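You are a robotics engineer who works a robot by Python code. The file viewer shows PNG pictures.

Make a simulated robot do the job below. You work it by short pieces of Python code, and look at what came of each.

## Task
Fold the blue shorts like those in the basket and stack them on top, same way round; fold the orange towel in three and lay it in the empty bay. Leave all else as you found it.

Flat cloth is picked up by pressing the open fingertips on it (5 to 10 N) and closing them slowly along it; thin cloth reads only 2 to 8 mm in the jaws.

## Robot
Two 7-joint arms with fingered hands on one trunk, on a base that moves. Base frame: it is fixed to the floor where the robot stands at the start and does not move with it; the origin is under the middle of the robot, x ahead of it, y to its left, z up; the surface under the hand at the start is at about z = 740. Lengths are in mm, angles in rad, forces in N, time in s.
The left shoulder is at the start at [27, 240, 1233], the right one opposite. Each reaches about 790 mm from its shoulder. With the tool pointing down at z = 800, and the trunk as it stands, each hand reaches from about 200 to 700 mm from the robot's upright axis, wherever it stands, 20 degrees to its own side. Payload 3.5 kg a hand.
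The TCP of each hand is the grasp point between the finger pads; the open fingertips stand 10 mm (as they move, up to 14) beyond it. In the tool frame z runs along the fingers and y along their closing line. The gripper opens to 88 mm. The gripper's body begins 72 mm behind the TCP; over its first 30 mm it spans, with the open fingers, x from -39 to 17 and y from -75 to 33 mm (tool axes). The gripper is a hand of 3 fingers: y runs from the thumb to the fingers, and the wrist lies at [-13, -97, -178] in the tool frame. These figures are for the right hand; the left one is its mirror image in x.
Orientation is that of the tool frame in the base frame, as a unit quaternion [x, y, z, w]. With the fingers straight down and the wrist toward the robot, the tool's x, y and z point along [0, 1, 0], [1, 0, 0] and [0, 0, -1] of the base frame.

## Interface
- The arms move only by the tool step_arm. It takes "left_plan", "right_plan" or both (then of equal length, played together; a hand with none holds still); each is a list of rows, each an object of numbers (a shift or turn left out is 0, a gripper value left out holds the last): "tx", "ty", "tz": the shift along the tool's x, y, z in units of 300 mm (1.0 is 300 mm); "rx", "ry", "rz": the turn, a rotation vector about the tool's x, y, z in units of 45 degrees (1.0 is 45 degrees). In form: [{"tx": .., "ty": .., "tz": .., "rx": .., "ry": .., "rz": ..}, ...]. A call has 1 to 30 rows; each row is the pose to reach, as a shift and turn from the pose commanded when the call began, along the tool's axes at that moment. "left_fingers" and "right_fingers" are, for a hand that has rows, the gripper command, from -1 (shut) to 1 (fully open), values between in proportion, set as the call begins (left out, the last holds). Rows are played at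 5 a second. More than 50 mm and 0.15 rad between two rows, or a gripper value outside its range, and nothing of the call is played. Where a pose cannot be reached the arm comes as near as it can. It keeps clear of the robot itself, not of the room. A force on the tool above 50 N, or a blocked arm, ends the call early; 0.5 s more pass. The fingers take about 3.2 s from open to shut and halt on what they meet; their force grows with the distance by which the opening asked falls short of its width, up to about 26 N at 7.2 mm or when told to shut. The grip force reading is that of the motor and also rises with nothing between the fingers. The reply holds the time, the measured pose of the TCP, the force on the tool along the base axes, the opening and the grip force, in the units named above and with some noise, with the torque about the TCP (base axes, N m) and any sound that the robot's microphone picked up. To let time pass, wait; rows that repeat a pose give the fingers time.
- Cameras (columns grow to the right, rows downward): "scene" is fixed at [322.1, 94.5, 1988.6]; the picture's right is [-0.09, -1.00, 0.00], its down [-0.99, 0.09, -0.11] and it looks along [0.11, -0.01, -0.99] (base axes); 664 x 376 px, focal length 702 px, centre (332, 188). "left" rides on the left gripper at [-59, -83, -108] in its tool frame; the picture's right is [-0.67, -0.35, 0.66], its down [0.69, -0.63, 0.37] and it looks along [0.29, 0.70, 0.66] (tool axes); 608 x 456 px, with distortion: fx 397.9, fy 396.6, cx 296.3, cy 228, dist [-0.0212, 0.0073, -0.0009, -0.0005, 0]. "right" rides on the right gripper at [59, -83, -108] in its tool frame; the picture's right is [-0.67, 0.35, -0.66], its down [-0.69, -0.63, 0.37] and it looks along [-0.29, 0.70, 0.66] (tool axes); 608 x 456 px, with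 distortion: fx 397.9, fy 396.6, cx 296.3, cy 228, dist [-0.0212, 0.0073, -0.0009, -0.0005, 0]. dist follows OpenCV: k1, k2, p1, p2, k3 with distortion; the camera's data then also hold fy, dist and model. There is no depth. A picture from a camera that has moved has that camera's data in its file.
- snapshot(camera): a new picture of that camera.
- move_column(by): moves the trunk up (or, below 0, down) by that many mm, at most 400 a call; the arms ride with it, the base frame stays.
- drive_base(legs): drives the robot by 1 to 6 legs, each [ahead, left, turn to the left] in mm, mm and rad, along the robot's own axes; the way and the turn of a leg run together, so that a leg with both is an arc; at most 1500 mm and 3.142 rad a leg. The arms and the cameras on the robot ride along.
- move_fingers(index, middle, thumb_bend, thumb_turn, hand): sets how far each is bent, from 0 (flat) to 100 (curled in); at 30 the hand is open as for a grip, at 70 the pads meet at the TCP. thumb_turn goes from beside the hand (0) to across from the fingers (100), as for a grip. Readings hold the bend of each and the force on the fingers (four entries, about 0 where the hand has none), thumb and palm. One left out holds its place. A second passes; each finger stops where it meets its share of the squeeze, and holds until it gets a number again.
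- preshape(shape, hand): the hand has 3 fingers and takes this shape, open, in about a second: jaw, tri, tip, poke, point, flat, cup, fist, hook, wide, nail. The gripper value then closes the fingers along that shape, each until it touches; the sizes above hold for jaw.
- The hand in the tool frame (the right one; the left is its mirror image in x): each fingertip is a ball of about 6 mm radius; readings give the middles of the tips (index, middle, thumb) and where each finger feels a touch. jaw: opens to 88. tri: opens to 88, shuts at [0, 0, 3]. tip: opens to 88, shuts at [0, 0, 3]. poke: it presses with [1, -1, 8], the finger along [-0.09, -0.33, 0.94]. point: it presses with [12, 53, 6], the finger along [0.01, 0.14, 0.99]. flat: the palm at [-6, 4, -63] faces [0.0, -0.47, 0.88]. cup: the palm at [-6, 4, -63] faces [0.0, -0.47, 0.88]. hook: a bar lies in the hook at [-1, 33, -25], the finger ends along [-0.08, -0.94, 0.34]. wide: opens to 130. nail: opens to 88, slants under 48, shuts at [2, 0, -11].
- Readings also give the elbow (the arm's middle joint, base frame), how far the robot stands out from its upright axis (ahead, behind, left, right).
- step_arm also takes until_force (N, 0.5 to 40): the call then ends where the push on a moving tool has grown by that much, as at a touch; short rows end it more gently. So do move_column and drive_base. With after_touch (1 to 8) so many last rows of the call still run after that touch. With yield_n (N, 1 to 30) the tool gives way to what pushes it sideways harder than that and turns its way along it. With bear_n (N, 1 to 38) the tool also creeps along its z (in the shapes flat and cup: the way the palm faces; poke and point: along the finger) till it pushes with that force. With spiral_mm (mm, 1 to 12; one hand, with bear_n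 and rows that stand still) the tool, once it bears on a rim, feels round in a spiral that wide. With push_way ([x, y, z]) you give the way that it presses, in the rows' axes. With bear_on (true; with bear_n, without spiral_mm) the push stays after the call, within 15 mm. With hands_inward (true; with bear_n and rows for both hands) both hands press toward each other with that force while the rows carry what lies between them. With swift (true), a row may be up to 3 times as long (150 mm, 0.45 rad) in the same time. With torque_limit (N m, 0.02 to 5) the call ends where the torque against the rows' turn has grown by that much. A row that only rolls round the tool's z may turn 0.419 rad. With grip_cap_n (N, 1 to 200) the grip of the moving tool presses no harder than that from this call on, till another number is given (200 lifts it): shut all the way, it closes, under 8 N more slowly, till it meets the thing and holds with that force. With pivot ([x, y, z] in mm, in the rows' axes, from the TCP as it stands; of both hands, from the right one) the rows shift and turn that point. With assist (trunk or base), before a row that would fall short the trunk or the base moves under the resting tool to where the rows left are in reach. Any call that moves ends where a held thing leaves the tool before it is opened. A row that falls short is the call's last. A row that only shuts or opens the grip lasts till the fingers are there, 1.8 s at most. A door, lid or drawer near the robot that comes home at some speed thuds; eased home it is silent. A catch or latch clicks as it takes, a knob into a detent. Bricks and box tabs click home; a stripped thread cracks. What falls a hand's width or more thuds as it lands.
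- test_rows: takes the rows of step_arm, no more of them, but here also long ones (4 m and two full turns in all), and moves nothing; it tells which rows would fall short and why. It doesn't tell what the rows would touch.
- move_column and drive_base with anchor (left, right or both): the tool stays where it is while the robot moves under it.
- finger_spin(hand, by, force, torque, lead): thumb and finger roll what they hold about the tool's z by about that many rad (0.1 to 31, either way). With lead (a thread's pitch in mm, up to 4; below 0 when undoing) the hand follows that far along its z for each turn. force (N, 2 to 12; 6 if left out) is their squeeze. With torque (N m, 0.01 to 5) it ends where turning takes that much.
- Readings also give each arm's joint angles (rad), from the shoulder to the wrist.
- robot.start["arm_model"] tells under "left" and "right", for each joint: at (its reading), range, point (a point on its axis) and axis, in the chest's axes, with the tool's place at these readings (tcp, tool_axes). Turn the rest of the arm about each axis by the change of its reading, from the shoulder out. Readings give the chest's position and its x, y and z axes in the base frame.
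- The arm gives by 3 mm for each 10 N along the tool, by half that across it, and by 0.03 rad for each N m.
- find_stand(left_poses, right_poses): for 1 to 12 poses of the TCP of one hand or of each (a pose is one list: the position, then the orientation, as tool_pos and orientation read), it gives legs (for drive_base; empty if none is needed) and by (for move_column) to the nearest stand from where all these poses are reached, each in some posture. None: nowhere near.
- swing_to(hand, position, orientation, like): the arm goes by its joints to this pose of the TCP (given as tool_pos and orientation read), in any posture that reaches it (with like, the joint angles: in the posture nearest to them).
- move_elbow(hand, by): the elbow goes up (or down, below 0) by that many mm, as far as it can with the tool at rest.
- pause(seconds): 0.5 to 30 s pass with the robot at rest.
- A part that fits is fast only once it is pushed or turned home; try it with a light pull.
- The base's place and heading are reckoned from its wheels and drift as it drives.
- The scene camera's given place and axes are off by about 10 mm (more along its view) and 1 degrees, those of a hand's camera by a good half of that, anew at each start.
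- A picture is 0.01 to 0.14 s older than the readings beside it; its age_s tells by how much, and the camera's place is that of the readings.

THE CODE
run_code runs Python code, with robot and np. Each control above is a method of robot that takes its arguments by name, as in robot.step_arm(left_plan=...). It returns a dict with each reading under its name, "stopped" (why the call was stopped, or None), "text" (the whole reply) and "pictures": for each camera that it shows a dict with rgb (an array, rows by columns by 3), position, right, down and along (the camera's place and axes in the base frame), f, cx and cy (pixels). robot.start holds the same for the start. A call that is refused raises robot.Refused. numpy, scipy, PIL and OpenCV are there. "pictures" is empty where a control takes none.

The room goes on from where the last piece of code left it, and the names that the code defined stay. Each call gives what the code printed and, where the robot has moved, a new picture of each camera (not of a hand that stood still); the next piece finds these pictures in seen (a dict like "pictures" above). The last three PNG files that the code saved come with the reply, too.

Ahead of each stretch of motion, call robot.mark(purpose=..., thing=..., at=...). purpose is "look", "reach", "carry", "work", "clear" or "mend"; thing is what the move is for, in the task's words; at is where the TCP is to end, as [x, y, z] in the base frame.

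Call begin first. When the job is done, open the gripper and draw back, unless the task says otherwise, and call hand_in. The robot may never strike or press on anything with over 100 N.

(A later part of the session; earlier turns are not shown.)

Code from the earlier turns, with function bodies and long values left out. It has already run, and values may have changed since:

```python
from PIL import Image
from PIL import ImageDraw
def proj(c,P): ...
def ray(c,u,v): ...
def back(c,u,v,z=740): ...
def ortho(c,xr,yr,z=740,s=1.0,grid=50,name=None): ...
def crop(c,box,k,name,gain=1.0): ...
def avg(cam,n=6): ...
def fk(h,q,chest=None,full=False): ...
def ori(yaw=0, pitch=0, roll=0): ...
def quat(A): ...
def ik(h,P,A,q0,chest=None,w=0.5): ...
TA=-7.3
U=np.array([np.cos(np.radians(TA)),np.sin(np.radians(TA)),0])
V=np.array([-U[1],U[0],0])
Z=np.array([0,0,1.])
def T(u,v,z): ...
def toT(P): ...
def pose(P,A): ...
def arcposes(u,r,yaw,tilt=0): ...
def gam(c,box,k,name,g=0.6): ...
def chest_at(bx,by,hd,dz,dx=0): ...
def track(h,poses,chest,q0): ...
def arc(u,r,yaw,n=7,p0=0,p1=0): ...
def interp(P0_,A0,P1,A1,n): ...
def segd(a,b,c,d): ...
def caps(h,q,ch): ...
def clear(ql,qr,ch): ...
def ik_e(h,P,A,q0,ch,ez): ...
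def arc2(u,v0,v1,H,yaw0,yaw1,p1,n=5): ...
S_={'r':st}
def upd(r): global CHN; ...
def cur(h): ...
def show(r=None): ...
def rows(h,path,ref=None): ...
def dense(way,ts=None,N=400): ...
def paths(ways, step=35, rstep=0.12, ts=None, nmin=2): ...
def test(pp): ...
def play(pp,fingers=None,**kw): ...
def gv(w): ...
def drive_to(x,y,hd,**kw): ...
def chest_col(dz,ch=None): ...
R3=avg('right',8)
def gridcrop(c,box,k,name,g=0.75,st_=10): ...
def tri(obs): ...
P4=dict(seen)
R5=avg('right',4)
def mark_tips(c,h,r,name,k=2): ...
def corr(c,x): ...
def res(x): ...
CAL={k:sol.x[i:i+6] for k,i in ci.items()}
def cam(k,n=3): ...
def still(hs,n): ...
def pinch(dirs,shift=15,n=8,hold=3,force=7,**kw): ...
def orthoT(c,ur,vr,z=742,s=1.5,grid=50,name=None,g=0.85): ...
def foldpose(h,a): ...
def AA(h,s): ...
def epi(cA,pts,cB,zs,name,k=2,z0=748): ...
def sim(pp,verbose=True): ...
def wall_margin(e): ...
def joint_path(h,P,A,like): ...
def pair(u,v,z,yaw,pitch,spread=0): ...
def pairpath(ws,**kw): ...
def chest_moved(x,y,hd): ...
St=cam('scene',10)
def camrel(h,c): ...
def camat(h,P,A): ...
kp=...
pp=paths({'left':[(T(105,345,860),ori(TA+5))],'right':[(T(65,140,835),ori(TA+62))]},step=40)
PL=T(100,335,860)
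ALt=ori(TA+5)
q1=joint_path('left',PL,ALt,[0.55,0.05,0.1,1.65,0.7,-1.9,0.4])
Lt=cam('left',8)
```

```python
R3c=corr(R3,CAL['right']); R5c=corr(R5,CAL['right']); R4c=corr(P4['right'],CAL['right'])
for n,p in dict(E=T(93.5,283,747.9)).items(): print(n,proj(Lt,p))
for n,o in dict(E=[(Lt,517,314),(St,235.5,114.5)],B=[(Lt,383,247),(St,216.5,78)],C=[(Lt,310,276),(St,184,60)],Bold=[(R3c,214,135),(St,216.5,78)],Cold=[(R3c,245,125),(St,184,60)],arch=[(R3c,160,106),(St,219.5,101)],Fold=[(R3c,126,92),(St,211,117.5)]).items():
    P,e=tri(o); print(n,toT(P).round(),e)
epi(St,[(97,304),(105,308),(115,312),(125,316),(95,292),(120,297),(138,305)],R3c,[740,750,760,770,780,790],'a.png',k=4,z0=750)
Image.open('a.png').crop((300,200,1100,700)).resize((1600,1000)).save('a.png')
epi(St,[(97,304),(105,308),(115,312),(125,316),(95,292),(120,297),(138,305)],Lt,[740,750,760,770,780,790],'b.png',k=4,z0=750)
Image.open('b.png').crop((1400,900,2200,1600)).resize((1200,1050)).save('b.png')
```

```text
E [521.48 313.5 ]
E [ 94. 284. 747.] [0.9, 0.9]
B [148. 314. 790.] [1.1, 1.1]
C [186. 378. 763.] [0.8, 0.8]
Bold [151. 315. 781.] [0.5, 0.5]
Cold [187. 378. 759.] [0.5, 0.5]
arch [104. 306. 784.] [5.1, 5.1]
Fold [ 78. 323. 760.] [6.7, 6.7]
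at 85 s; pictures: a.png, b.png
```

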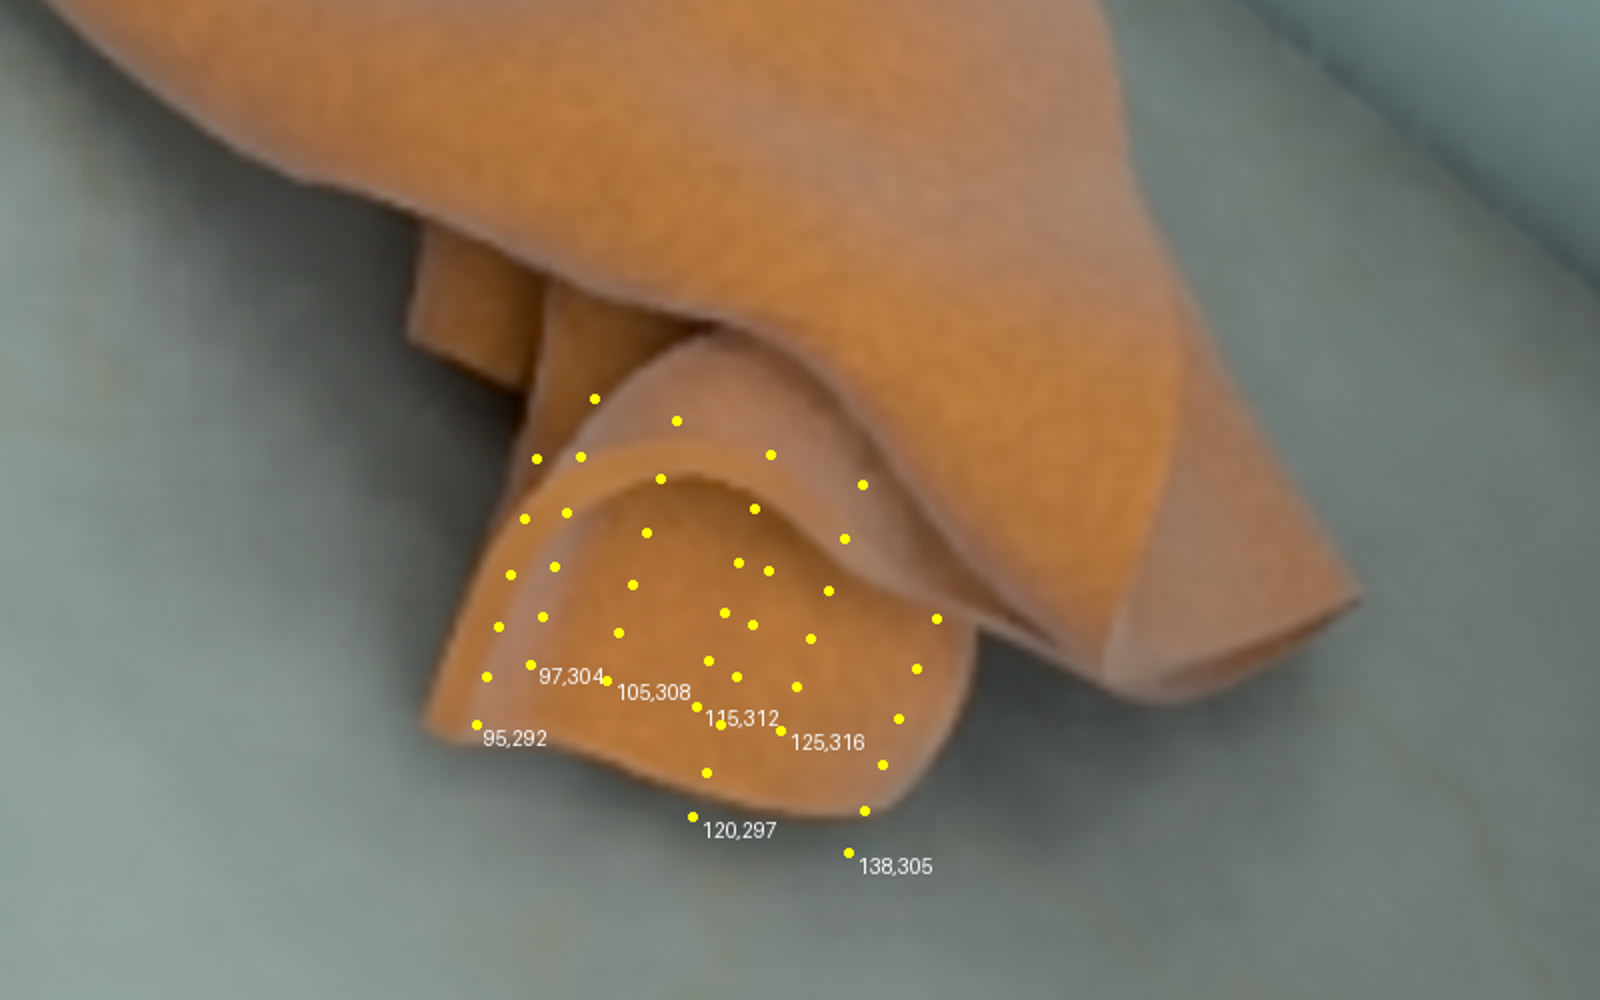

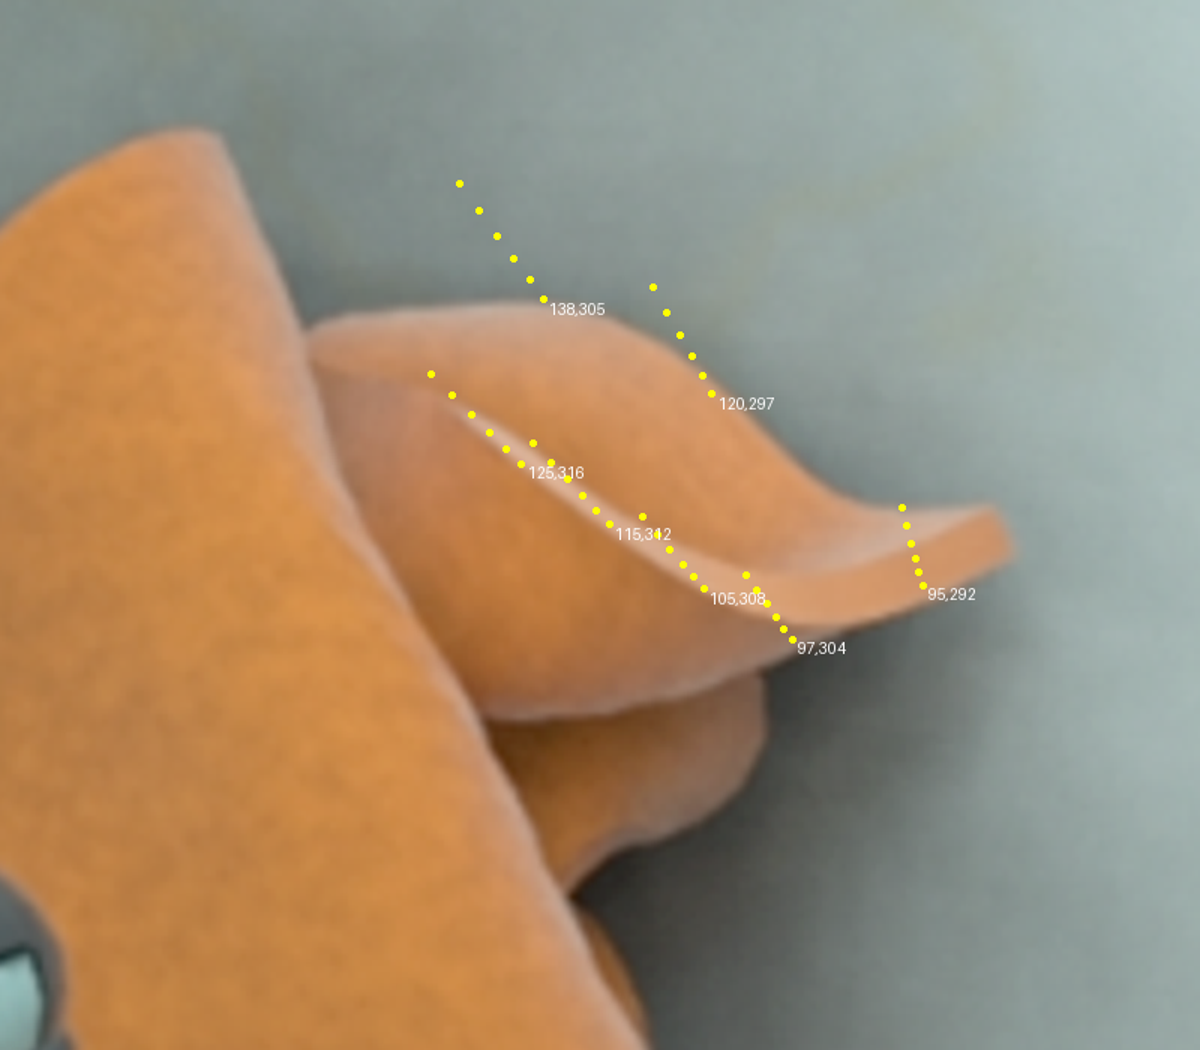

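```python
AE=ori(TA+8,0,35); PE=T(94,300,762)
pre=PE-AE[:,2]*50
pp=paths({'right':[(T(88,170,850),ori(TA+15,0,25)),(pre,AE)]},step=40)
sim(pp); print(test(pp))
print(test({'right':[(pre,AE),(PE,AE)]}))
```

```text
0 [ 0.6  0.1  0.1  1.6  0.6 -1.8  0.6] 0 [271. 316. 909.] [ 0.5  0.4 -0.2  1.9  1.1 -1.6  0.6] 0.0 [ 238. -268.  904.] [283.   5.   5.]
3 [ 0.6  0.1  0.1  1.6  0.6 -1.8  0.6] 0 [271. 316. 909.] [ 0.6  0.2 -0.3  1.7  0.8 -1.6  0.9] 0.0 [ 262. -188.  901.] [168.   5.   5.]
6 [ 0.6  0.1  0.1  1.6  0.6 -1.8  0.6] 0 [271. 316. 909.] [ 0.7 -0.1 -0.3  1.4  0.6 -1.4  1.1] 0.0 [ 281. -114.  919.] [57.  5.  5.]
9 [ 0.6  0.1  0.1  1.6  0.6 -1.8  0.6] 0 [271. 316. 909.] [ 0.9 -0.2 -0.4  1.   0.4 -0.9  1.1] 0.0 [294. -66. 946.] [6. 5. 5.]
min clearance [6. 9. 5. 5.]
every row is in reach
right fingertips at the last pose, as now bent (base frame): [[645.0, 233.0, 803.0], [645.0, 220.0, 795.0], [582.0, 227.0, 802.0]]
every row is in reach
right fingertips at the last pose, as now bent (base frame): [[645.0, 261.0, 762.0], [645.0, 249.0, 754.0], [582.0, 255.0, 761.0]]
at 85 s; pictures: scene
```

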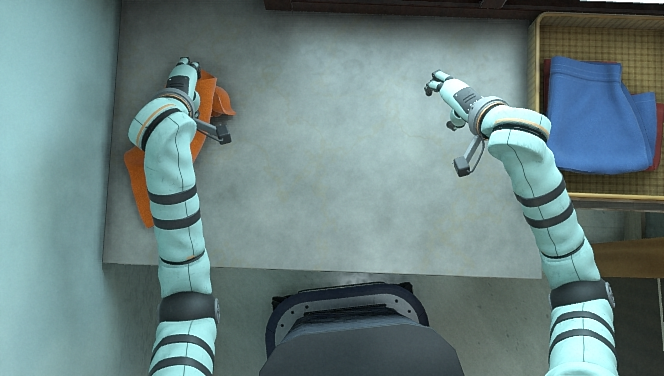

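```python
pp=paths({'right':[(T(88,170,845),ori(TA+15,0,25)),(pre,AE)],'left':[(T(98,335,890),ALt),(T(95,335,905),ALt)]},step=40,ts=[0,.62,1])
robot.mark(purpose='reach',thing='orange towel',at=PE.tolist())
r=play(pp,fingers={'right':gv(30)}); show()
def ghost(c,h,P,A,name,k=2,tips=None):
    I=Image.fromarray(((c['rgb']/255.)**.7*255).astype(np.uint8)).resize((c['rgb'].shape[1]*k,c['rgb'].shape[0]*k),Image.BICUBIC);D=ImageDraw.Draw(I)
    for t in (tips or S_['r'][h+'_fingertips']):
        W=P+A@np.array(t); u,v=(proj(c,W)+.5)*k; rad=6*c['f']/((W-c['position'])@c['along'])*k
        D.ellipse([u-rad,v-rad,u+rad,v+rad],outline=(0,255,255))
    I.save(name)
Rt=cam('right');Lt2=cam('left')
ghost(Rt,'right',PE,AE,'a.png'); ghost(Lt2,'right',PE,AE,'b.png')
```

```text
t 88.1 stopped None base [37.7, 67.7, 0.011] chest [52.7, 68.1, 1160.9] trunk [-237.0, 218.0]
  left [619.5, 288.8, 905.3] T [ 95. 334. 905.] F [1.3, -1.1, 0.1] w 49.4 gf 0.1 ff [0.0, 0.1, 0.0, 0.1, 0.0, 0.1] elb [286.0, 350.0, 926.0] q [0.698, 0.222, 0.028, 1.719, 0.817, -1.984, 0.796]
  right [615.0, 225.9, 803.4] T [ 99. 271. 803.] F [1.5, -4.1, -1.0] w 30.8 gf 0.0 ff [0.0, 0.0, 0.0, 0.1, 0.0, 0.0] elb [332.0, -107.0, 969.0] q [0.984, 0.009, -0.805, 1.012, 0.559, -0.871, 1.489]
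at 88 s; pictures: scene, right, left, a.png, b.png
```

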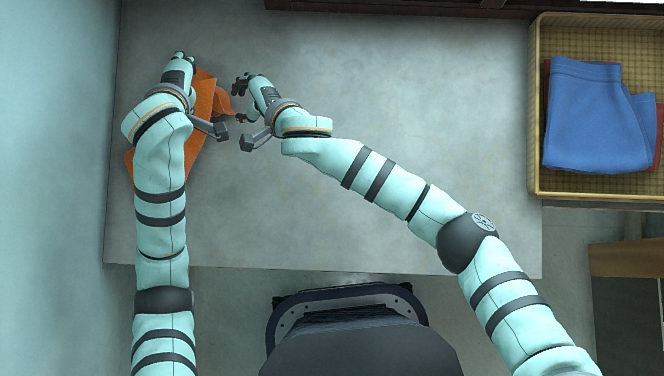

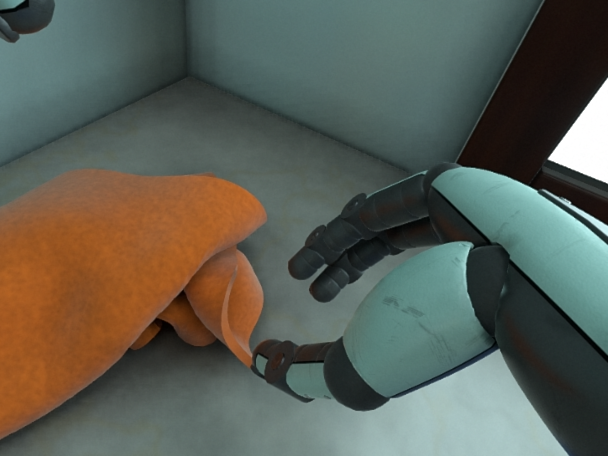

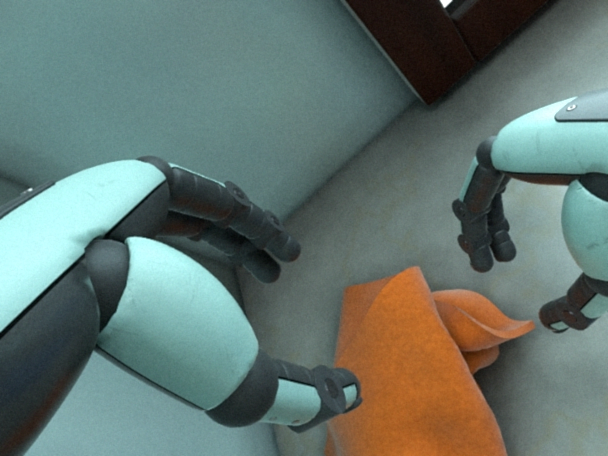

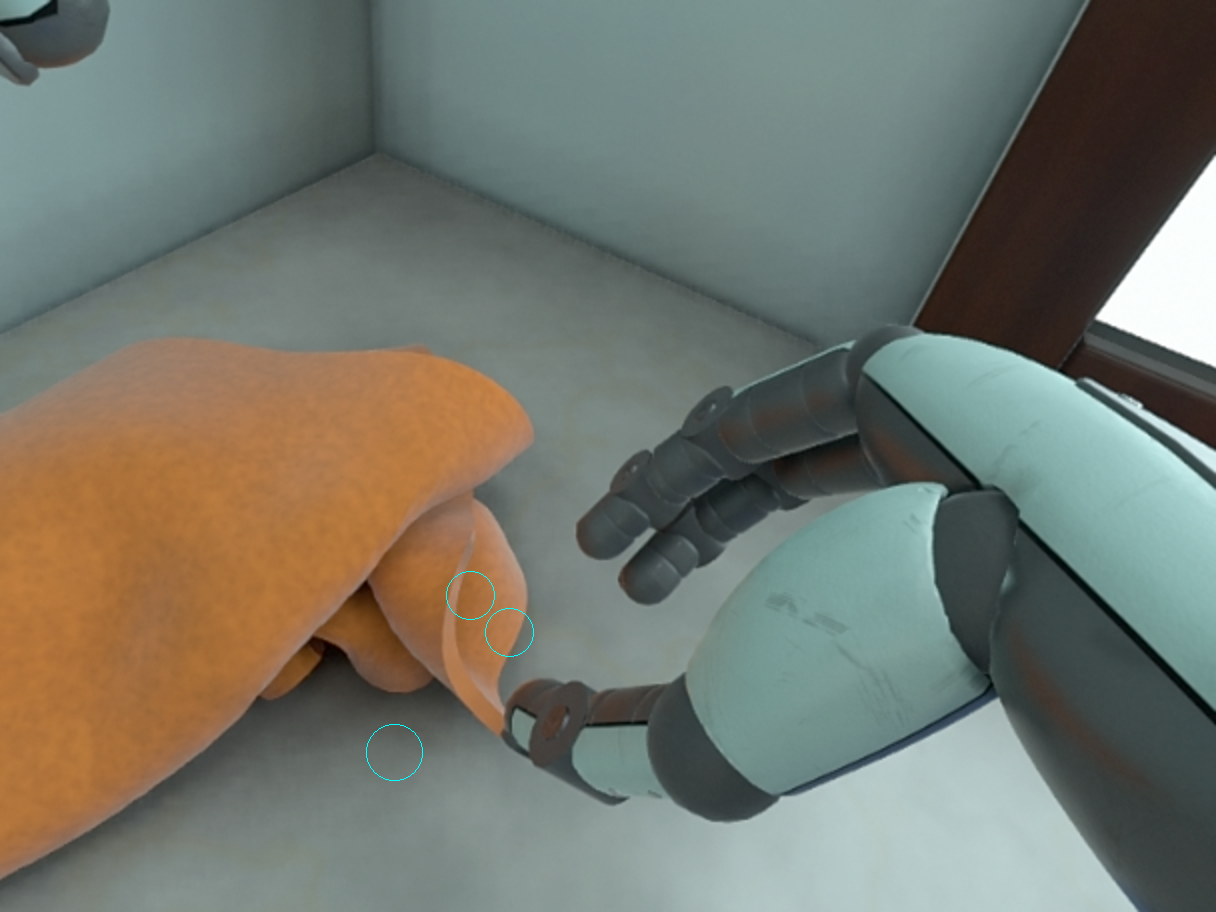

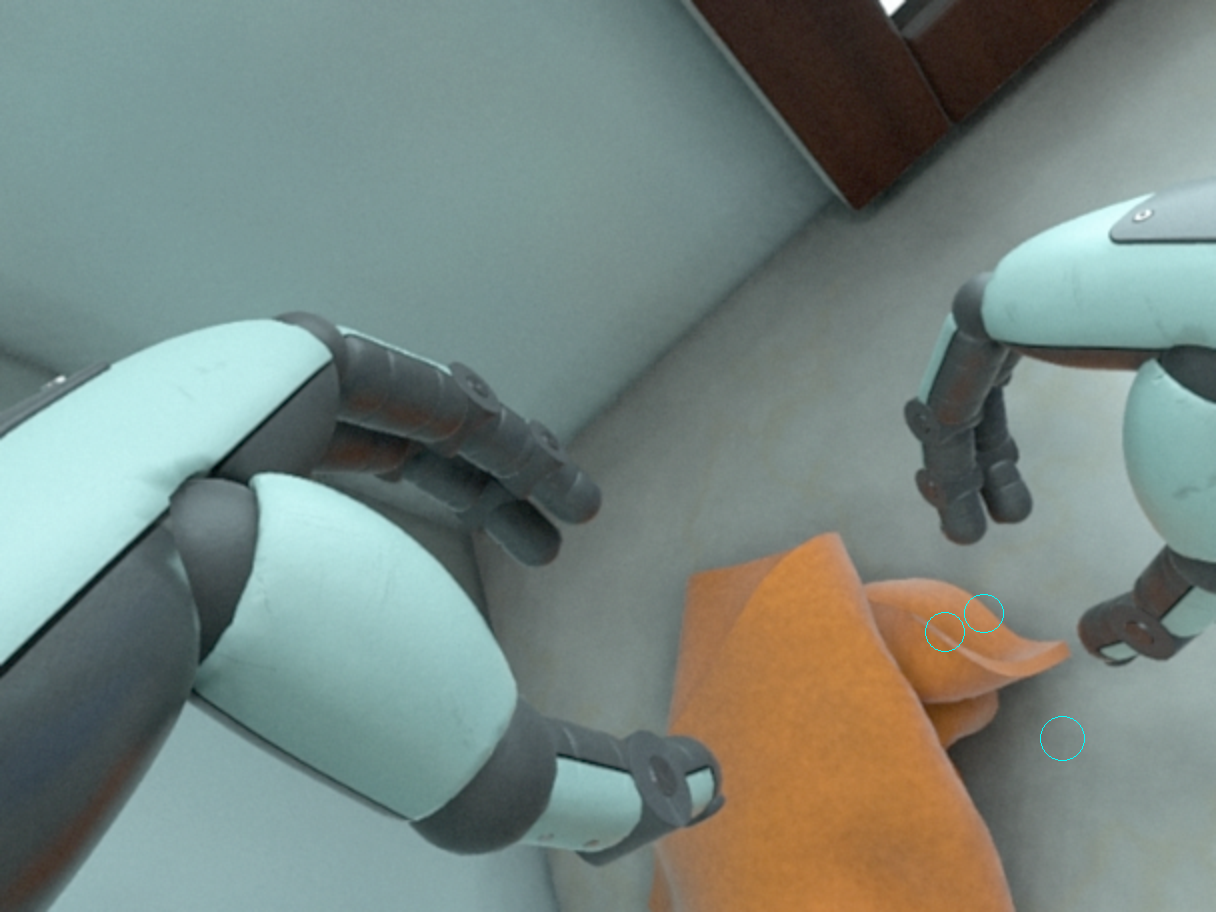

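```python
PE=T(95,301,761)
r=play(paths({'right':[(PE,AE)]},step=16)); show()
r=play({'right':[(PE,AE)]*6},fingers={'right':-1}); show()
```

```text
t 90.1 stopped None base [37.7, 67.6, 0.011] chest [52.9, 68.5, 1160.2] trunk [-237.0, 218.0]
  left [619.4, 289.1, 905.3] T [ 95. 334. 905.] F [0.7, -1.9, 1.8] w 49.4 gf 0.1 ff [0.0, 0.0, 0.0, 0.1, 0.0, 0.0] elb [286.0, 350.0, 925.0] q [0.7, 0.222, 0.028, 1.721, 0.817, -1.988, 0.798]
  right [614.6, 256.9, 760.9] T [ 94. 302. 761.] F [2.0, -2.0, -1.8] w 30.8 gf 0.0 ff [0.0, 0.1, 0.1, 0.0, 0.0, 0.0] elb [339.0, -63.0, 997.0] q [1.134, -0.098, -1.061, 0.648, 0.569, -0.578, 1.593]
t 91.8 stopped None base [37.7, 67.7, 0.011] chest [52.9, 68.4, 1160.2] trunk [-237.0, 218.0]
  left [619.4, 289.1, 905.3] T [ 95. 334. 905.] F [0.8, -1.7, 1.7] w 49.4 gf 0.1 ff [0.0, 0.0, 0.1, 0.1, 0.0, 0.0] elb [286.0, 350.0, 925.0] q [0.7, 0.222, 0.028, 1.721, 0.817, -1.988, 0.798]
  right [615.4, 255.8, 760.6] T [ 95. 301. 761.] F [1.1, -1.9, -1.1] w 0.0 gf 13.8 ff [0.0, 0.1, 0.0, 0.0, 0.0, 0.1] elb [339.0, -63.0, 997.0] q [1.134, -0.096, -1.061, 0.646, 0.574, -0.576, 1.588]
at 92 s; pictures: scene, right
```

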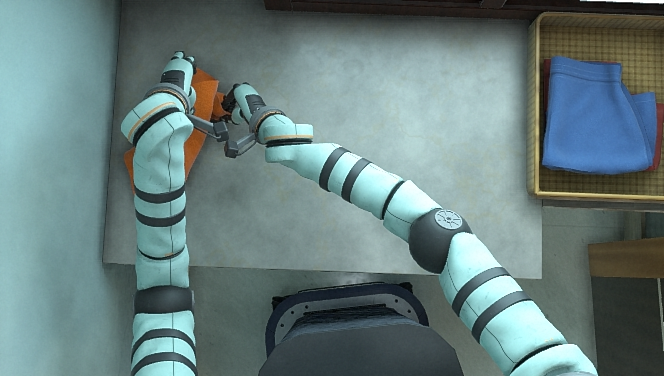

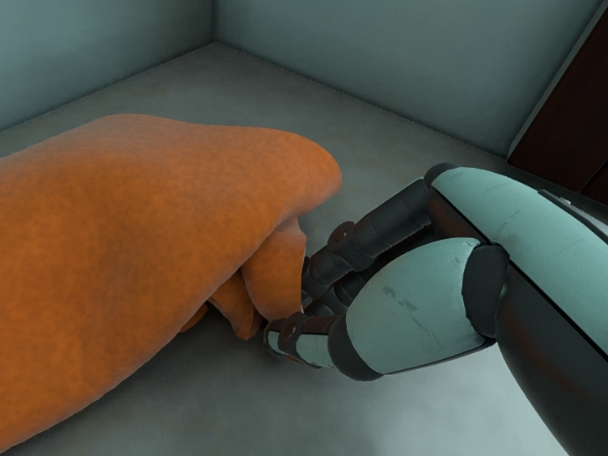

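```python
wr=[(T(92,270,778),ori(TA+8,0,30)),(T(80,170,860),ori(TA+12,8,18)),(T(60,90,990),ori(TA+15,22,6))]
pp=paths({'right':wr},step=30); print(test(pp))
robot.mark(purpose='work',thing='orange towel',at=T(50,40,1230).tolist())
r=play(pp); show()
```

```text
every row is in reach
right fingertips at the last pose, as now bent (base frame): [[554.0, 56.0, 988.0], [555.0, 41.0, 986.0], [547.0, 50.0, 984.0]]
t 95.7 stopped None base [37.7, 67.6, 0.011] chest [52.7, 67.5, 1160.5] trunk [-237.0, 218.0]
  left [619.7, 288.1, 905.5] T [ 95. 333. 906.] F [-0.1, -1.3, 1.5] w 49.4 gf 0.1 ff [0.1, 0.0, 0.1, 0.1, 0.0, 0.0] elb [286.0, 350.0, 926.0] q [0.7, 0.222, 0.028, 1.719, 0.817, -1.984, 0.796]
  right [552.6, 51.0, 990.0] T [ 59.  90. 990.] F [1.4, -1.8, -1.6] w 0.0 gf 25.8 ff [0.0, 0.0, 0.0, 0.0, 0.0, 0.1] elb [367.9, -278.0, 1049.0] q [1.121, 0.654, -0.967, 2.122, 0.84, -1.827, 1.897]
at 96 s; pictures: scene, right
```

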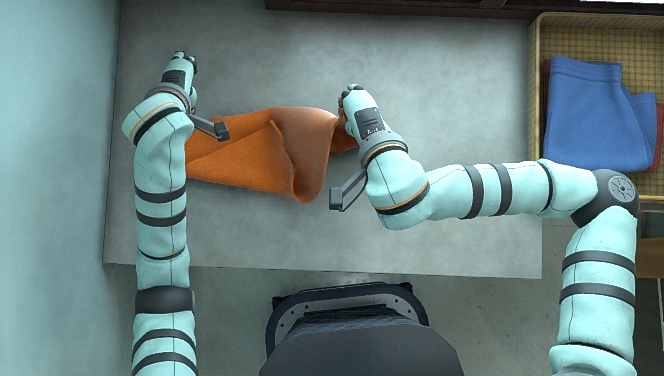

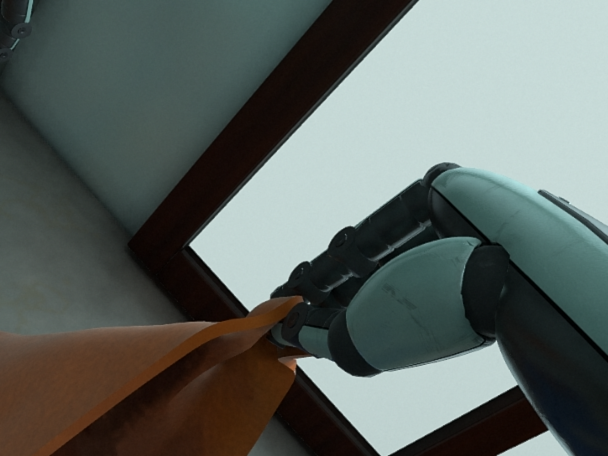

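```python
r=drive_to(30,-25,-3); show()
P,A=cur('right')
pp=paths({'right':[(T(55,0,1110),ori(TA+15,35,3)),(T(55,0,1235),ori(TA+18,48,0))]},step=32); print(test(pp)); sim(pp)
r=play(pp); show()
```

```text
t 98.5 stopped None base [30.1, -31.2, -0.051] chest [44.5, -26.7, 1160.5] trunk [-237.0, 217.0]
  left [624.0, 158.7, 905.5] T [116. 206. 906.] F [-0.2, 0.0, 0.8] w 49.4 gf 0.1 ff [0.0, 0.0, 0.0, 0.1, 0.0, 0.0] elb [295.0, 241.0, 926.0] q [0.7, 0.222, 0.028, 1.719, 0.817, -1.984, 0.796]
  right [543.0, -74.4, 990.0] T [ 65. -36. 990.] F [2.0, -0.6, -1.6] w 0.0 gf 26.0 ff [0.0, 0.1, 0.1, 0.0, 0.1, 0.1] elb [338.0, -391.0, 1050.0] q [1.119, 0.658, -0.965, 2.122, 0.84, -1.82, 1.895]
every row is in reach
right fingertips at the last pose, as now bent (base frame): [[539.0, -32.0, 1234.0], [540.0, -46.0, 1232.0], [534.0, -38.0, 1227.0]]
0 [ 0.7  0.2  0.   1.7  0.8 -2.   0.8] 0 [297. 241. 925.] [ 1.1  0.6 -1.   2.1  0.8 -1.8  1.9] 0.0 [ 344. -385. 1053.] [127.   5.   4.]
3 [ 0.7  0.2  0.   1.7  0.8 -2.   0.8] 0 [297. 241. 925.] [ 1.3  0.6 -0.9  2.2  0.9 -2.   1.9] 0.0 [ 369. -352. 1086.] [121.   5.   4.]
6 [ 0.7  0.2  0.   1.7  0.8 -2.   0.8] 0 [297. 241. 925.] [ 1.4  0.6 -0.8  2.2  0.9 -2.1  1.9] 0.0 [ 382. -345. 1132.] [162.   2.   4.]
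8 [ 0.7  0.2  0.   1.7  0.8 -2.   0.8] 0 [297. 241. 925.] [ 1.5  0.6 -0.8  2.2  0.9 -2.1  1.8] 0.0 [ 385. -342. 1157.] [186.   2.   4.]
min clearance [114.   2.   5.   4.]
t 101.6 stopped None base [30.1, -30.9, -0.051] chest [44.6, -25.8, 1160.8] trunk [-237.0, 217.0]
  left [624.0, 159.7, 905.5] T [116. 207. 906.] F [0.8, -1.1, 0.6] w 49.4 gf 0.0 ff [0.1, 0.0, 0.0, 0.1, 0.0, 0.1] elb [295.0, 241.0, 926.0] q [0.7, 0.222, 0.028, 1.719, 0.817, -1.984, 0.796]
  right [537.2, -36.6, 1235.4] T [  55.    1. 1235.] F [3.8, -3.2, -2.1] w 0.0 gf 26.5 ff [0.1, 0.1, 0.0, 0.0, 0.1, 0.0] elb [383.0, -339.0, 1157.0] q [1.51, 0.581, -0.757, 2.159, 0.939, -2.084, 1.843]
at 102 s; pictures: scene, right, left
```

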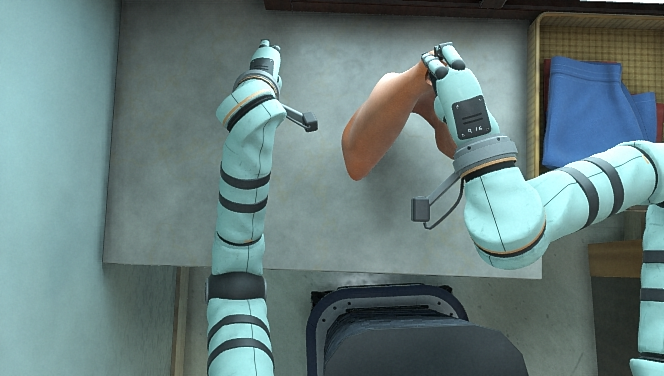

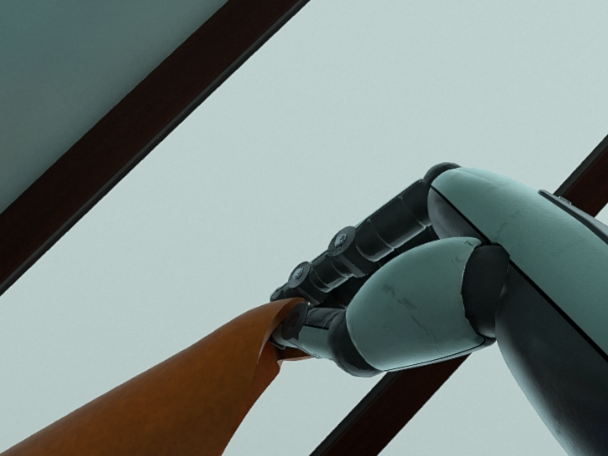

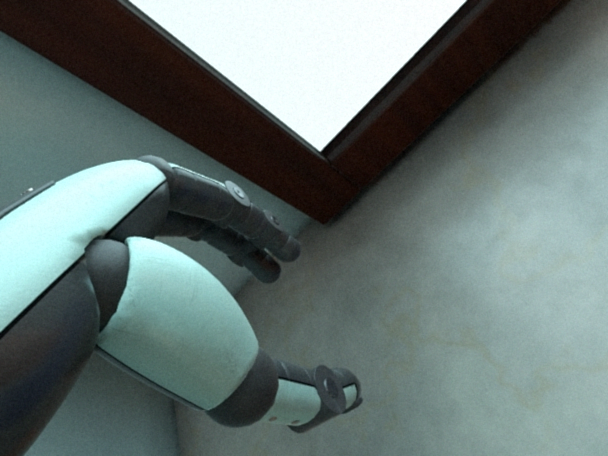

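```python
Sh=cam('scene',6)
gridcrop(Sh,(320,30,480,200),6,'a.png',0.7,st_=10)
kp={z:T(15,25,z) for z in (1150,1050,950,850,760)}
for P,A in [(T(-30,200,980),ori(TA-45,35)),(T(-30,200,980),ori(TA-35,45)),(T(-20,220,960),ori(TA-45,50)),(T(-20,220,960),ori(TA-40,40,-25)),(T(0,220,960),ori(TA-50,30,-30))]:
    c=camat('left',P,A); q,e=ik('left',P,A,np.array([.4,.2,-.1,2,.8,-1.5,.5]),CHN)
    print(toT(P),{k:proj(c,p).round().astype(int).tolist() for k,p in kp.items()},q,round(e,1),fk('left',q,CHN,True)[2][3].round())
```

```text
[-30. 200. 980.] {1150: [219, -82], 1050: [336, 35], 950: [441, 141], 850: [535, 237], 760: [611, 314]} [ 0.2   0.42  0.32  2.22  1.76 -1.55 -0.09] 0.0 [156. 338. 888.]
[-30. 200. 980.] {1150: [280, -80], 1050: [394, 29], 950: [510, 141], 850: [626, 254], 760: [732, 358]} [ 0.07  0.25  0.34  2.3   1.59 -1.32 -0.24] 0.0 [113. 296. 866.]
[-20. 220. 960.] {1150: [286, -48], 1050: [383, 42], 950: [488, 140], 850: [600, 247], 760: [708, 349]} [ 0.04  0.53  0.24  2.05  2.01 -1.07 -0.66] 0.0 [111. 370. 899.]
[-20. 220. 960.] {1150: [319, -64], 1050: [381, 65], 950: [439, 186], 850: [492, 299], 760: [536, 393]} [ 0.29  0.38  0.41  1.85  2.19 -1.77 -0.1 ] 0.0 [184. 325. 889.]
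[ -0. 220. 960.] {1150: [303, -106], 1050: [355, 48], 950: [398, 176], 850: [433, 284], 760: [460, 366]} [ 0.49  0.55  0.25  1.59  2.38 -1.98  0.04] 0.0 [245. 353. 931.]
at 104 s; pictures: a.png
```

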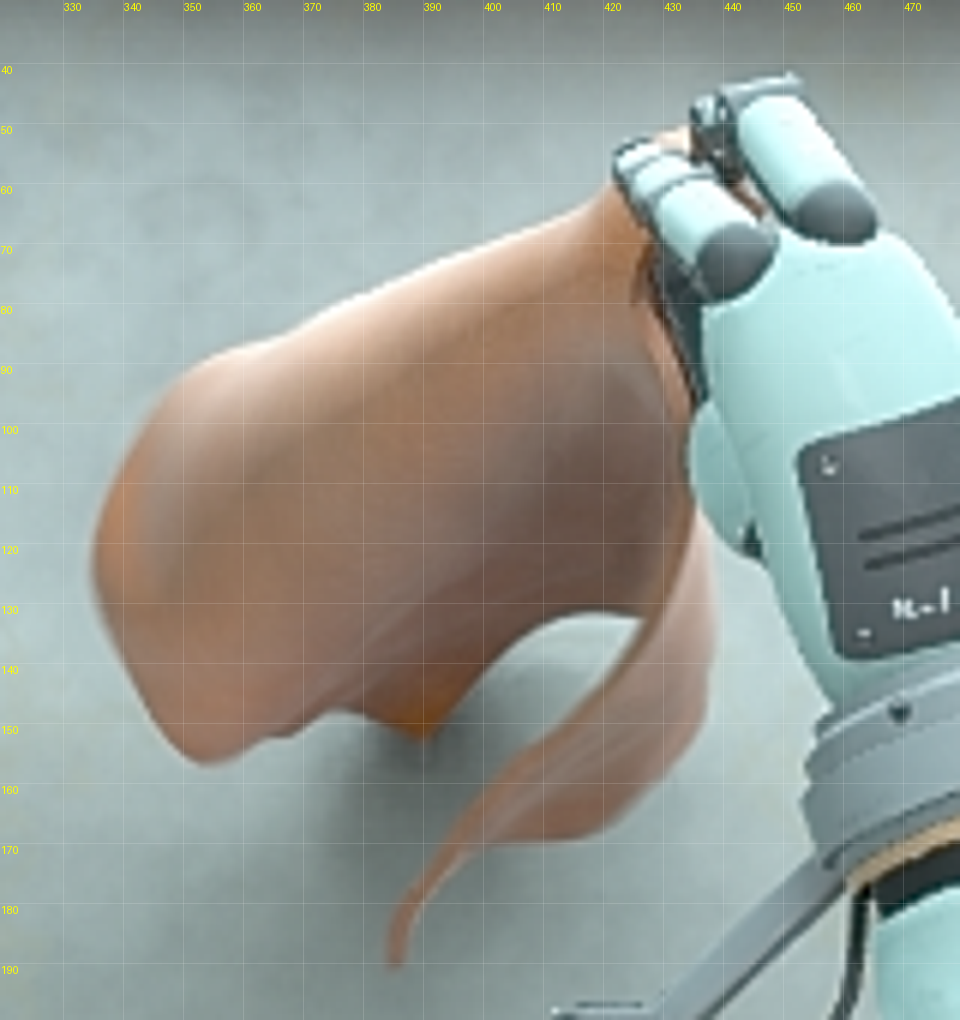

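```python
ALv=ori(TA-42,36,-12)
pp=paths({'left':[(T(-35,215,970),ALv)]},step=35); sim(pp); print(test(pp))
robot.mark(purpose='reach',thing='orange towel',at=T(-30,40,980).tolist())
r=play(pp); show()
```

```text
0 [ 0.7  0.2  0.   1.8  0.9 -2.   0.8] 0.0 [288. 248. 920.] [ 1.5  0.6 -0.8  2.2  0.9 -2.1  1.8] 0 [ 385. -339. 1156.] [197.   2.   4.]
3 [ 0.5  0.3  0.2  2.   1.2 -1.8  0.5] 0.0 [238. 280. 896.] [ 1.5  0.6 -0.8  2.2  0.9 -2.1  1.8] 0 [ 385. -339. 1156.] [239.   2.   5.]
6 [ 0.3  0.3  0.3  2.1  1.6 -1.8  0.2] 0.0 [195. 302. 884.] [ 1.5  0.6 -0.8  2.2  0.9 -2.1  1.8] 0 [ 385. -339. 1156.] [277.   5.   5.]
9 [ 0.2  0.3  0.4  2.1  2.  -1.8 -0. ] 0.0 [169. 315. 881.] [ 1.5  0.6 -0.8  2.2  0.9 -2.1  1.8] 0 [ 385. -339. 1156.] [278.   4.   5.]
min clearance [197.   0.   2.   4.]
every row is in reach
left fingertips at the last pose, as now bent (base frame): [[488.0, 163.0, 987.0], [500.0, 171.0, 984.0], [459.0, 206.0, 950.0]]
t 109.4 stopped None base [30.1, -30.9, -0.051] chest [43.9, -25.2, 1160.5] trunk [-237.0, 217.0]
  left [475.2, 186.7, 969.4] T [-35. 214. 969.] F [-0.4, -0.1, 0.8] w 49.4 gf 0.1 ff [0.1, 0.0, 0.0, 0.0, 0.0, 0.0] elb [165.0, 320.0, 882.0] q [0.239, 0.354, 0.426, 2.096, 1.979, -1.754, -0.028]
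  right [537.1, -36.8, 1235.0] T [  55.    1. 1235.] F [3.1, -2.8, -1.1] w 0.0 gf 26.2 ff [0.1, 0.1, 0.1, 0.1, 0.0, 0.0] elb [383.0, -340.0, 1156.0] q [1.508, 0.585, -0.757, 2.159, 0.939, -2.079, 1.84]
at 109 s; pictures: scene, left
```

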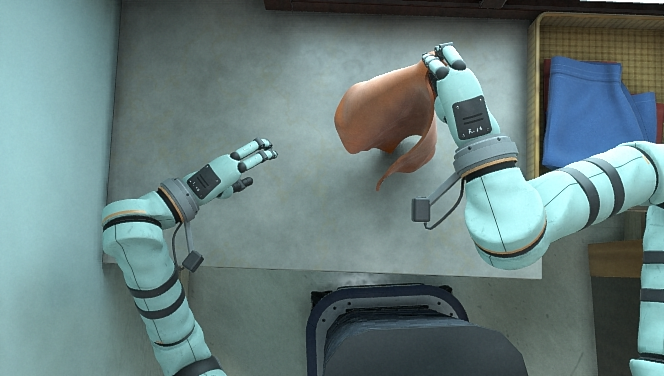

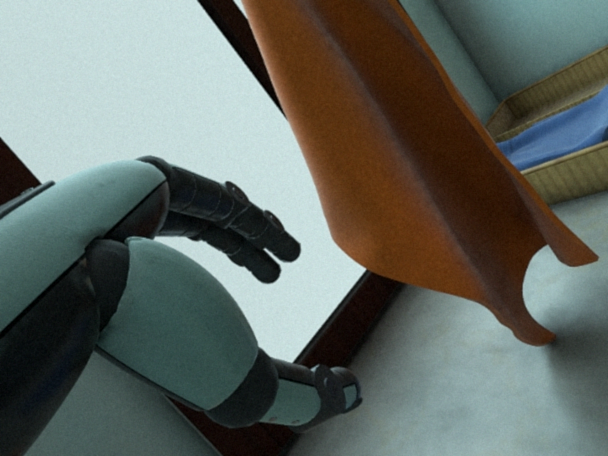

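```python
a=cam('scene',1); Lh=cam('left',6); Sh=cam('scene',6)
print(np.abs(a['rgb'].astype(int)-Sh['rgb'])[40:200,320:450].max())
gridcrop(Sh,(320,30,480,200),6,'a.png',0.7,st_=10)
gridcrop(Lh,(230,0,608,380),3,'b.png',0.5,st_=20)
```

```text
7
at 110 s; pictures: a.png, b.png
```

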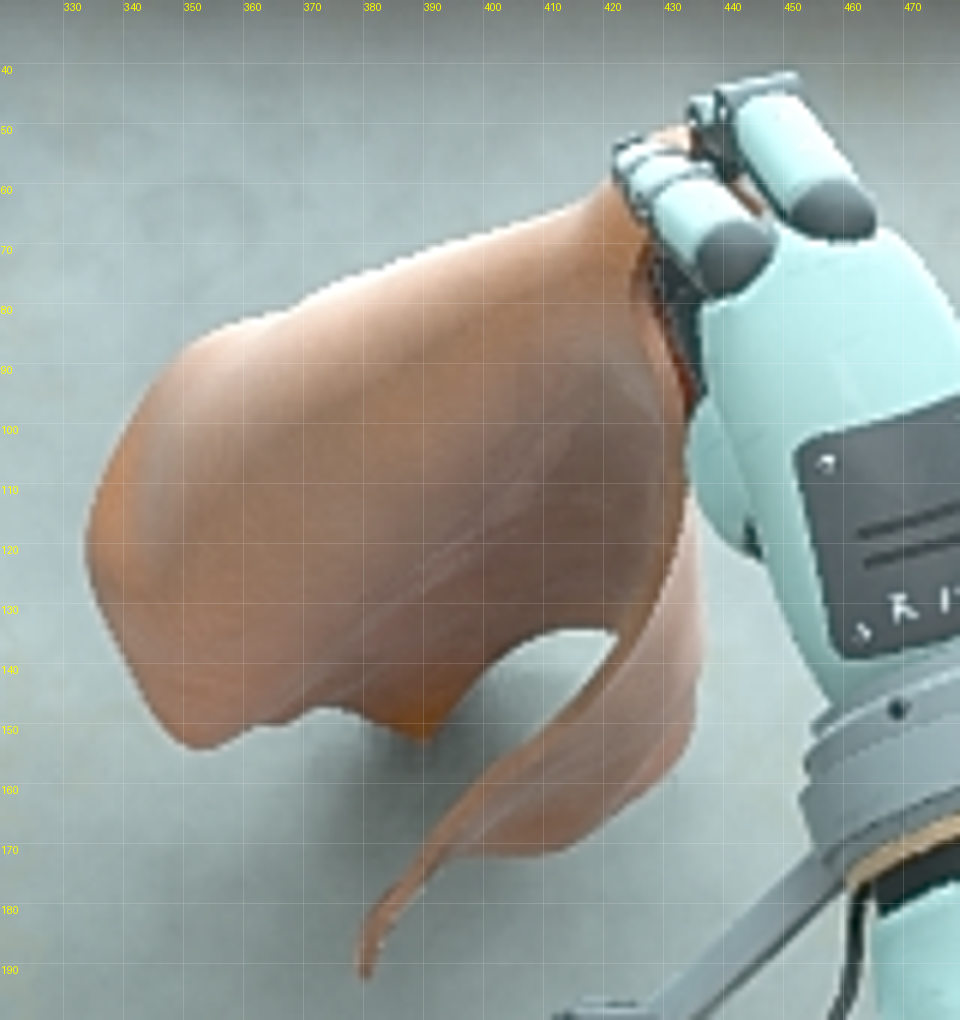

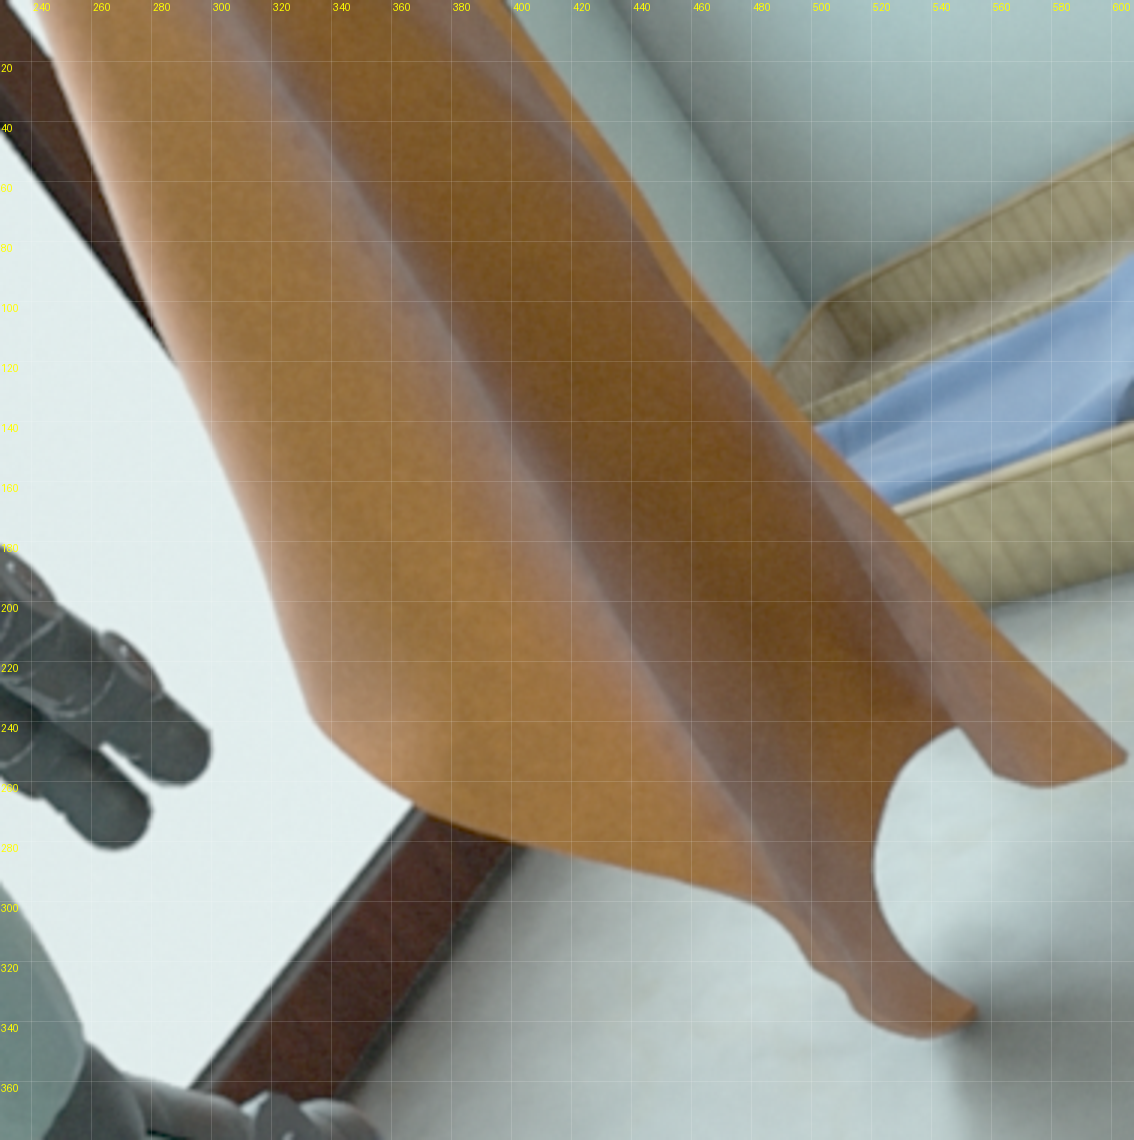

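```python
Pg=cur('right')[0]
for n,o in dict(near=[(Sh,380.5,192),(Lh,605,252)],low=[(Sh,390,152.5),(Lh,555,337)],bend=[(Sh,334,120),(Lh,360,262)],bend2=[(Sh,351,88),(Lh,334,236)],b3=[(Sh,352,154),(Lh,485,302)],b4=[(Sh,412,171.5),(Lh,562,258)]).items():
    P,e=tri(o); print(n,toT(P).round(),e,'dist from grip',np.linalg.norm(P-Pg).round())
```

```text
near [-50.  27. 841.] [1.5, 1.5] dist from grip 409.0
low [ 32.   5. 743.] [1.3, 1.3] dist from grip 493.0
bend [ 52. 108. 925.] [2.2, 2.2] dist from grip 328.0
bend2 [ 97.  81. 939.] [0.6, 0.6] dist from grip 309.0
b3 [ 11.  76. 850.] [0.1, 0.1] dist from grip 395.0
b4 [ -4. -25. 807.] [5.5, 5.5] dist from grip 433.0
at 110 s; pictures: none, as the robot has not moved
```

```python
def handshake(head,dip):
    z=(np.cos(np.radians(head))*U+np.sin(np.radians(head))*V); y=np.cross(Z,z)
    z=z*np.cos(np.radians(dip))-Z*np.sin(np.radians(dip)); return np.array([np.cross(y,z),y,z]).T
print(handshake(0,0))
ALn=handshake(-50,10)
Nexp=T(75-56,0+93,852)
wl=[(Nexp-ALn[:,2]*95,ALn)]
wr=[(T(75,0,1246),ori(TA-24,48,0))]
pp=paths({'left':wl,'right':wr},step=25,rstep=0.13); print(len(pp['left'])); sim(pp); print(test(pp))
c=camat('left',*wl[0]); print(proj(c,Nexp),toT(c['position']))
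```

```text
[[ 0.    0.13  0.99]
 [-0.    0.99 -0.13]
 [-1.   -0.    0.  ]]
14
0 [ 0.2  0.3  0.4  2.1  2.  -1.7 -0. ] 0.0 [161. 312. 878.] [ 1.5  0.6 -0.8  2.1  0.9 -2.1  1.9] 0.0 [ 386. -334. 1155.] [276.   4.   5.]
3 [ 0.1  0.1  0.5  2.1  1.8 -1.6  0.1] 0.0 [125. 261. 859.] [ 1.5  0.4 -0.8  2.1  1.  -2.4  2. ] 0.0 [ 392. -295. 1146.] [270.   0.   2.]
6 [ 0.  -0.1  0.5  2.1  1.7 -1.5  0.2] 0.0 [ 93. 202. 854.] [ 1.5  0.3 -0.7  2.   1.  -2.7  2.1] 0.0 [ 391. -251. 1128.] [255.   0.   2.]
9 [-0.  -0.3  0.5  2.1  1.5 -1.3  0.3] 0.0 [ 68. 138. 865.] [ 1.5  0.1 -0.6  1.8  0.8 -2.8  2.1] 0.0 [ 382. -204. 1108.] [246.   0.   2.]
12 [-0.2 -0.4  0.3  2.1  1.3 -1.   0.4] 0.0 [ 31. 115. 877.] [ 1.5 -0.  -0.6  1.7  0.5 -2.8  2. ] 0.0 [ 369. -166. 1100.] [247.   0.   2.]
13 [-0.2 -0.4  0.3  2.1  1.3 -1.   0.5] 0.0 [ 25. 115. 879.] [ 1.5 -0.1 -0.6  1.6  0.5 -2.8  2. ] 0.0 [ 368. -161. 1100.] [247.   0.   2.]
min clearance [245.  10.   0.   2.]
every row is in reach
left fingertips at the last pose, as now bent (base frame): [[491.0, 151.0, 874.0], [491.0, 153.0, 860.0], [437.0, 119.0, 869.0]]
right fingertips at the last pose, as now bent (base frame): [[562.0, -38.0, 1245.0], [553.0, -49.0, 1243.0], [555.0, -39.0, 1238.0]]
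[417.22 351.93] [-166.13  186.11  948.29]
at 110 s; pictures: scene
```

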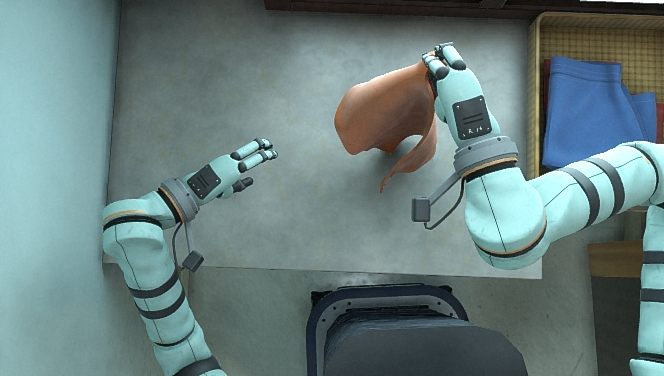

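```python
ALn=handshake(-42,15)
Nexp=T(130-80,30+72,852)
wl=[(Nexp-ALn[:,2]*100,ALn)]
wr=[(T(130,30,1244),ori(TA-10,60,0))]
pp=paths({'left':wl,'right':wr},step=14,rstep=0.1); print(len(pp['left'])); sim(pp); t=test(pp); print(t)
```

```text
18
0 [ 0.2  0.3  0.4  2.1  2.  -1.7 -0. ] 0.0 [162. 313. 878.] [ 1.5  0.6 -0.8  2.1  0.9 -2.1  1.8] 0.0 [ 385. -337. 1156.] [275.   4.   5.]
3 [ 0.2  0.2  0.5  2.1  1.8 -1.6  0.1] 0.0 [135. 269. 862.] [ 1.5  0.5 -0.8  2.1  0.9 -2.1  1.9] 0.0 [ 389. -320. 1156.] [274.   4.   5.]
6 [ 0.1 -0.   0.5  2.2  1.7 -1.5  0.1] 0.0 [110. 218. 854.] [ 1.6  0.5 -0.8  2.   0.8 -2.2  1.9] 0.0 [ 392. -304. 1156.] [275.   4.   5.]
9 [ 0.  -0.2  0.5  2.2  1.5 -1.4  0.2] 0.0 [ 90. 163. 858.] [ 1.6  0.4 -0.9  1.9  0.7 -2.2  2. ] 0.0 [ 394. -287. 1157.] [271.   0.   2.]
12 [-0.  -0.4  0.5  2.2  1.3 -1.3  0.3] 0.0 [ 71. 117. 871.] [ 1.6  0.4 -0.9  1.8  0.7 -2.3  2. ] 0.0 [ 395. -270. 1159.] [263.   5.   2.]
15 [-0.2 -0.4  0.3  2.2  1.1 -0.9  0.5] 0.0 [ 37. 113. 877.] [ 1.6  0.3 -0.9  1.7  0.6 -2.3  2. ] 0.0 [ 395. -251. 1162.] [246.   5.   2.]
17 [-0.2 -0.4  0.2  2.2  0.9 -0.8  0.7] 0.0 [ 26. 112. 880.] [ 1.6  0.3 -1.   1.6  0.6 -2.3  2.1] 0.0 [ 394. -242. 1163.] [239.   5.   2.]
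min clearance [239.  17.   5.   2.]
every row is in reach
left fingertips at the last pose, as now bent (base frame): [[509.0, 154.0, 883.0], [507.0, 156.0, 869.0], [460.0, 115.0, 878.0]]
right fingertips at the last pose, as now bent (base frame): [[620.0, -14.0, 1244.0], [614.0, -27.0, 1241.0], [614.0, -17.0, 1236.0]]
at 110 s; pictures: scene
```

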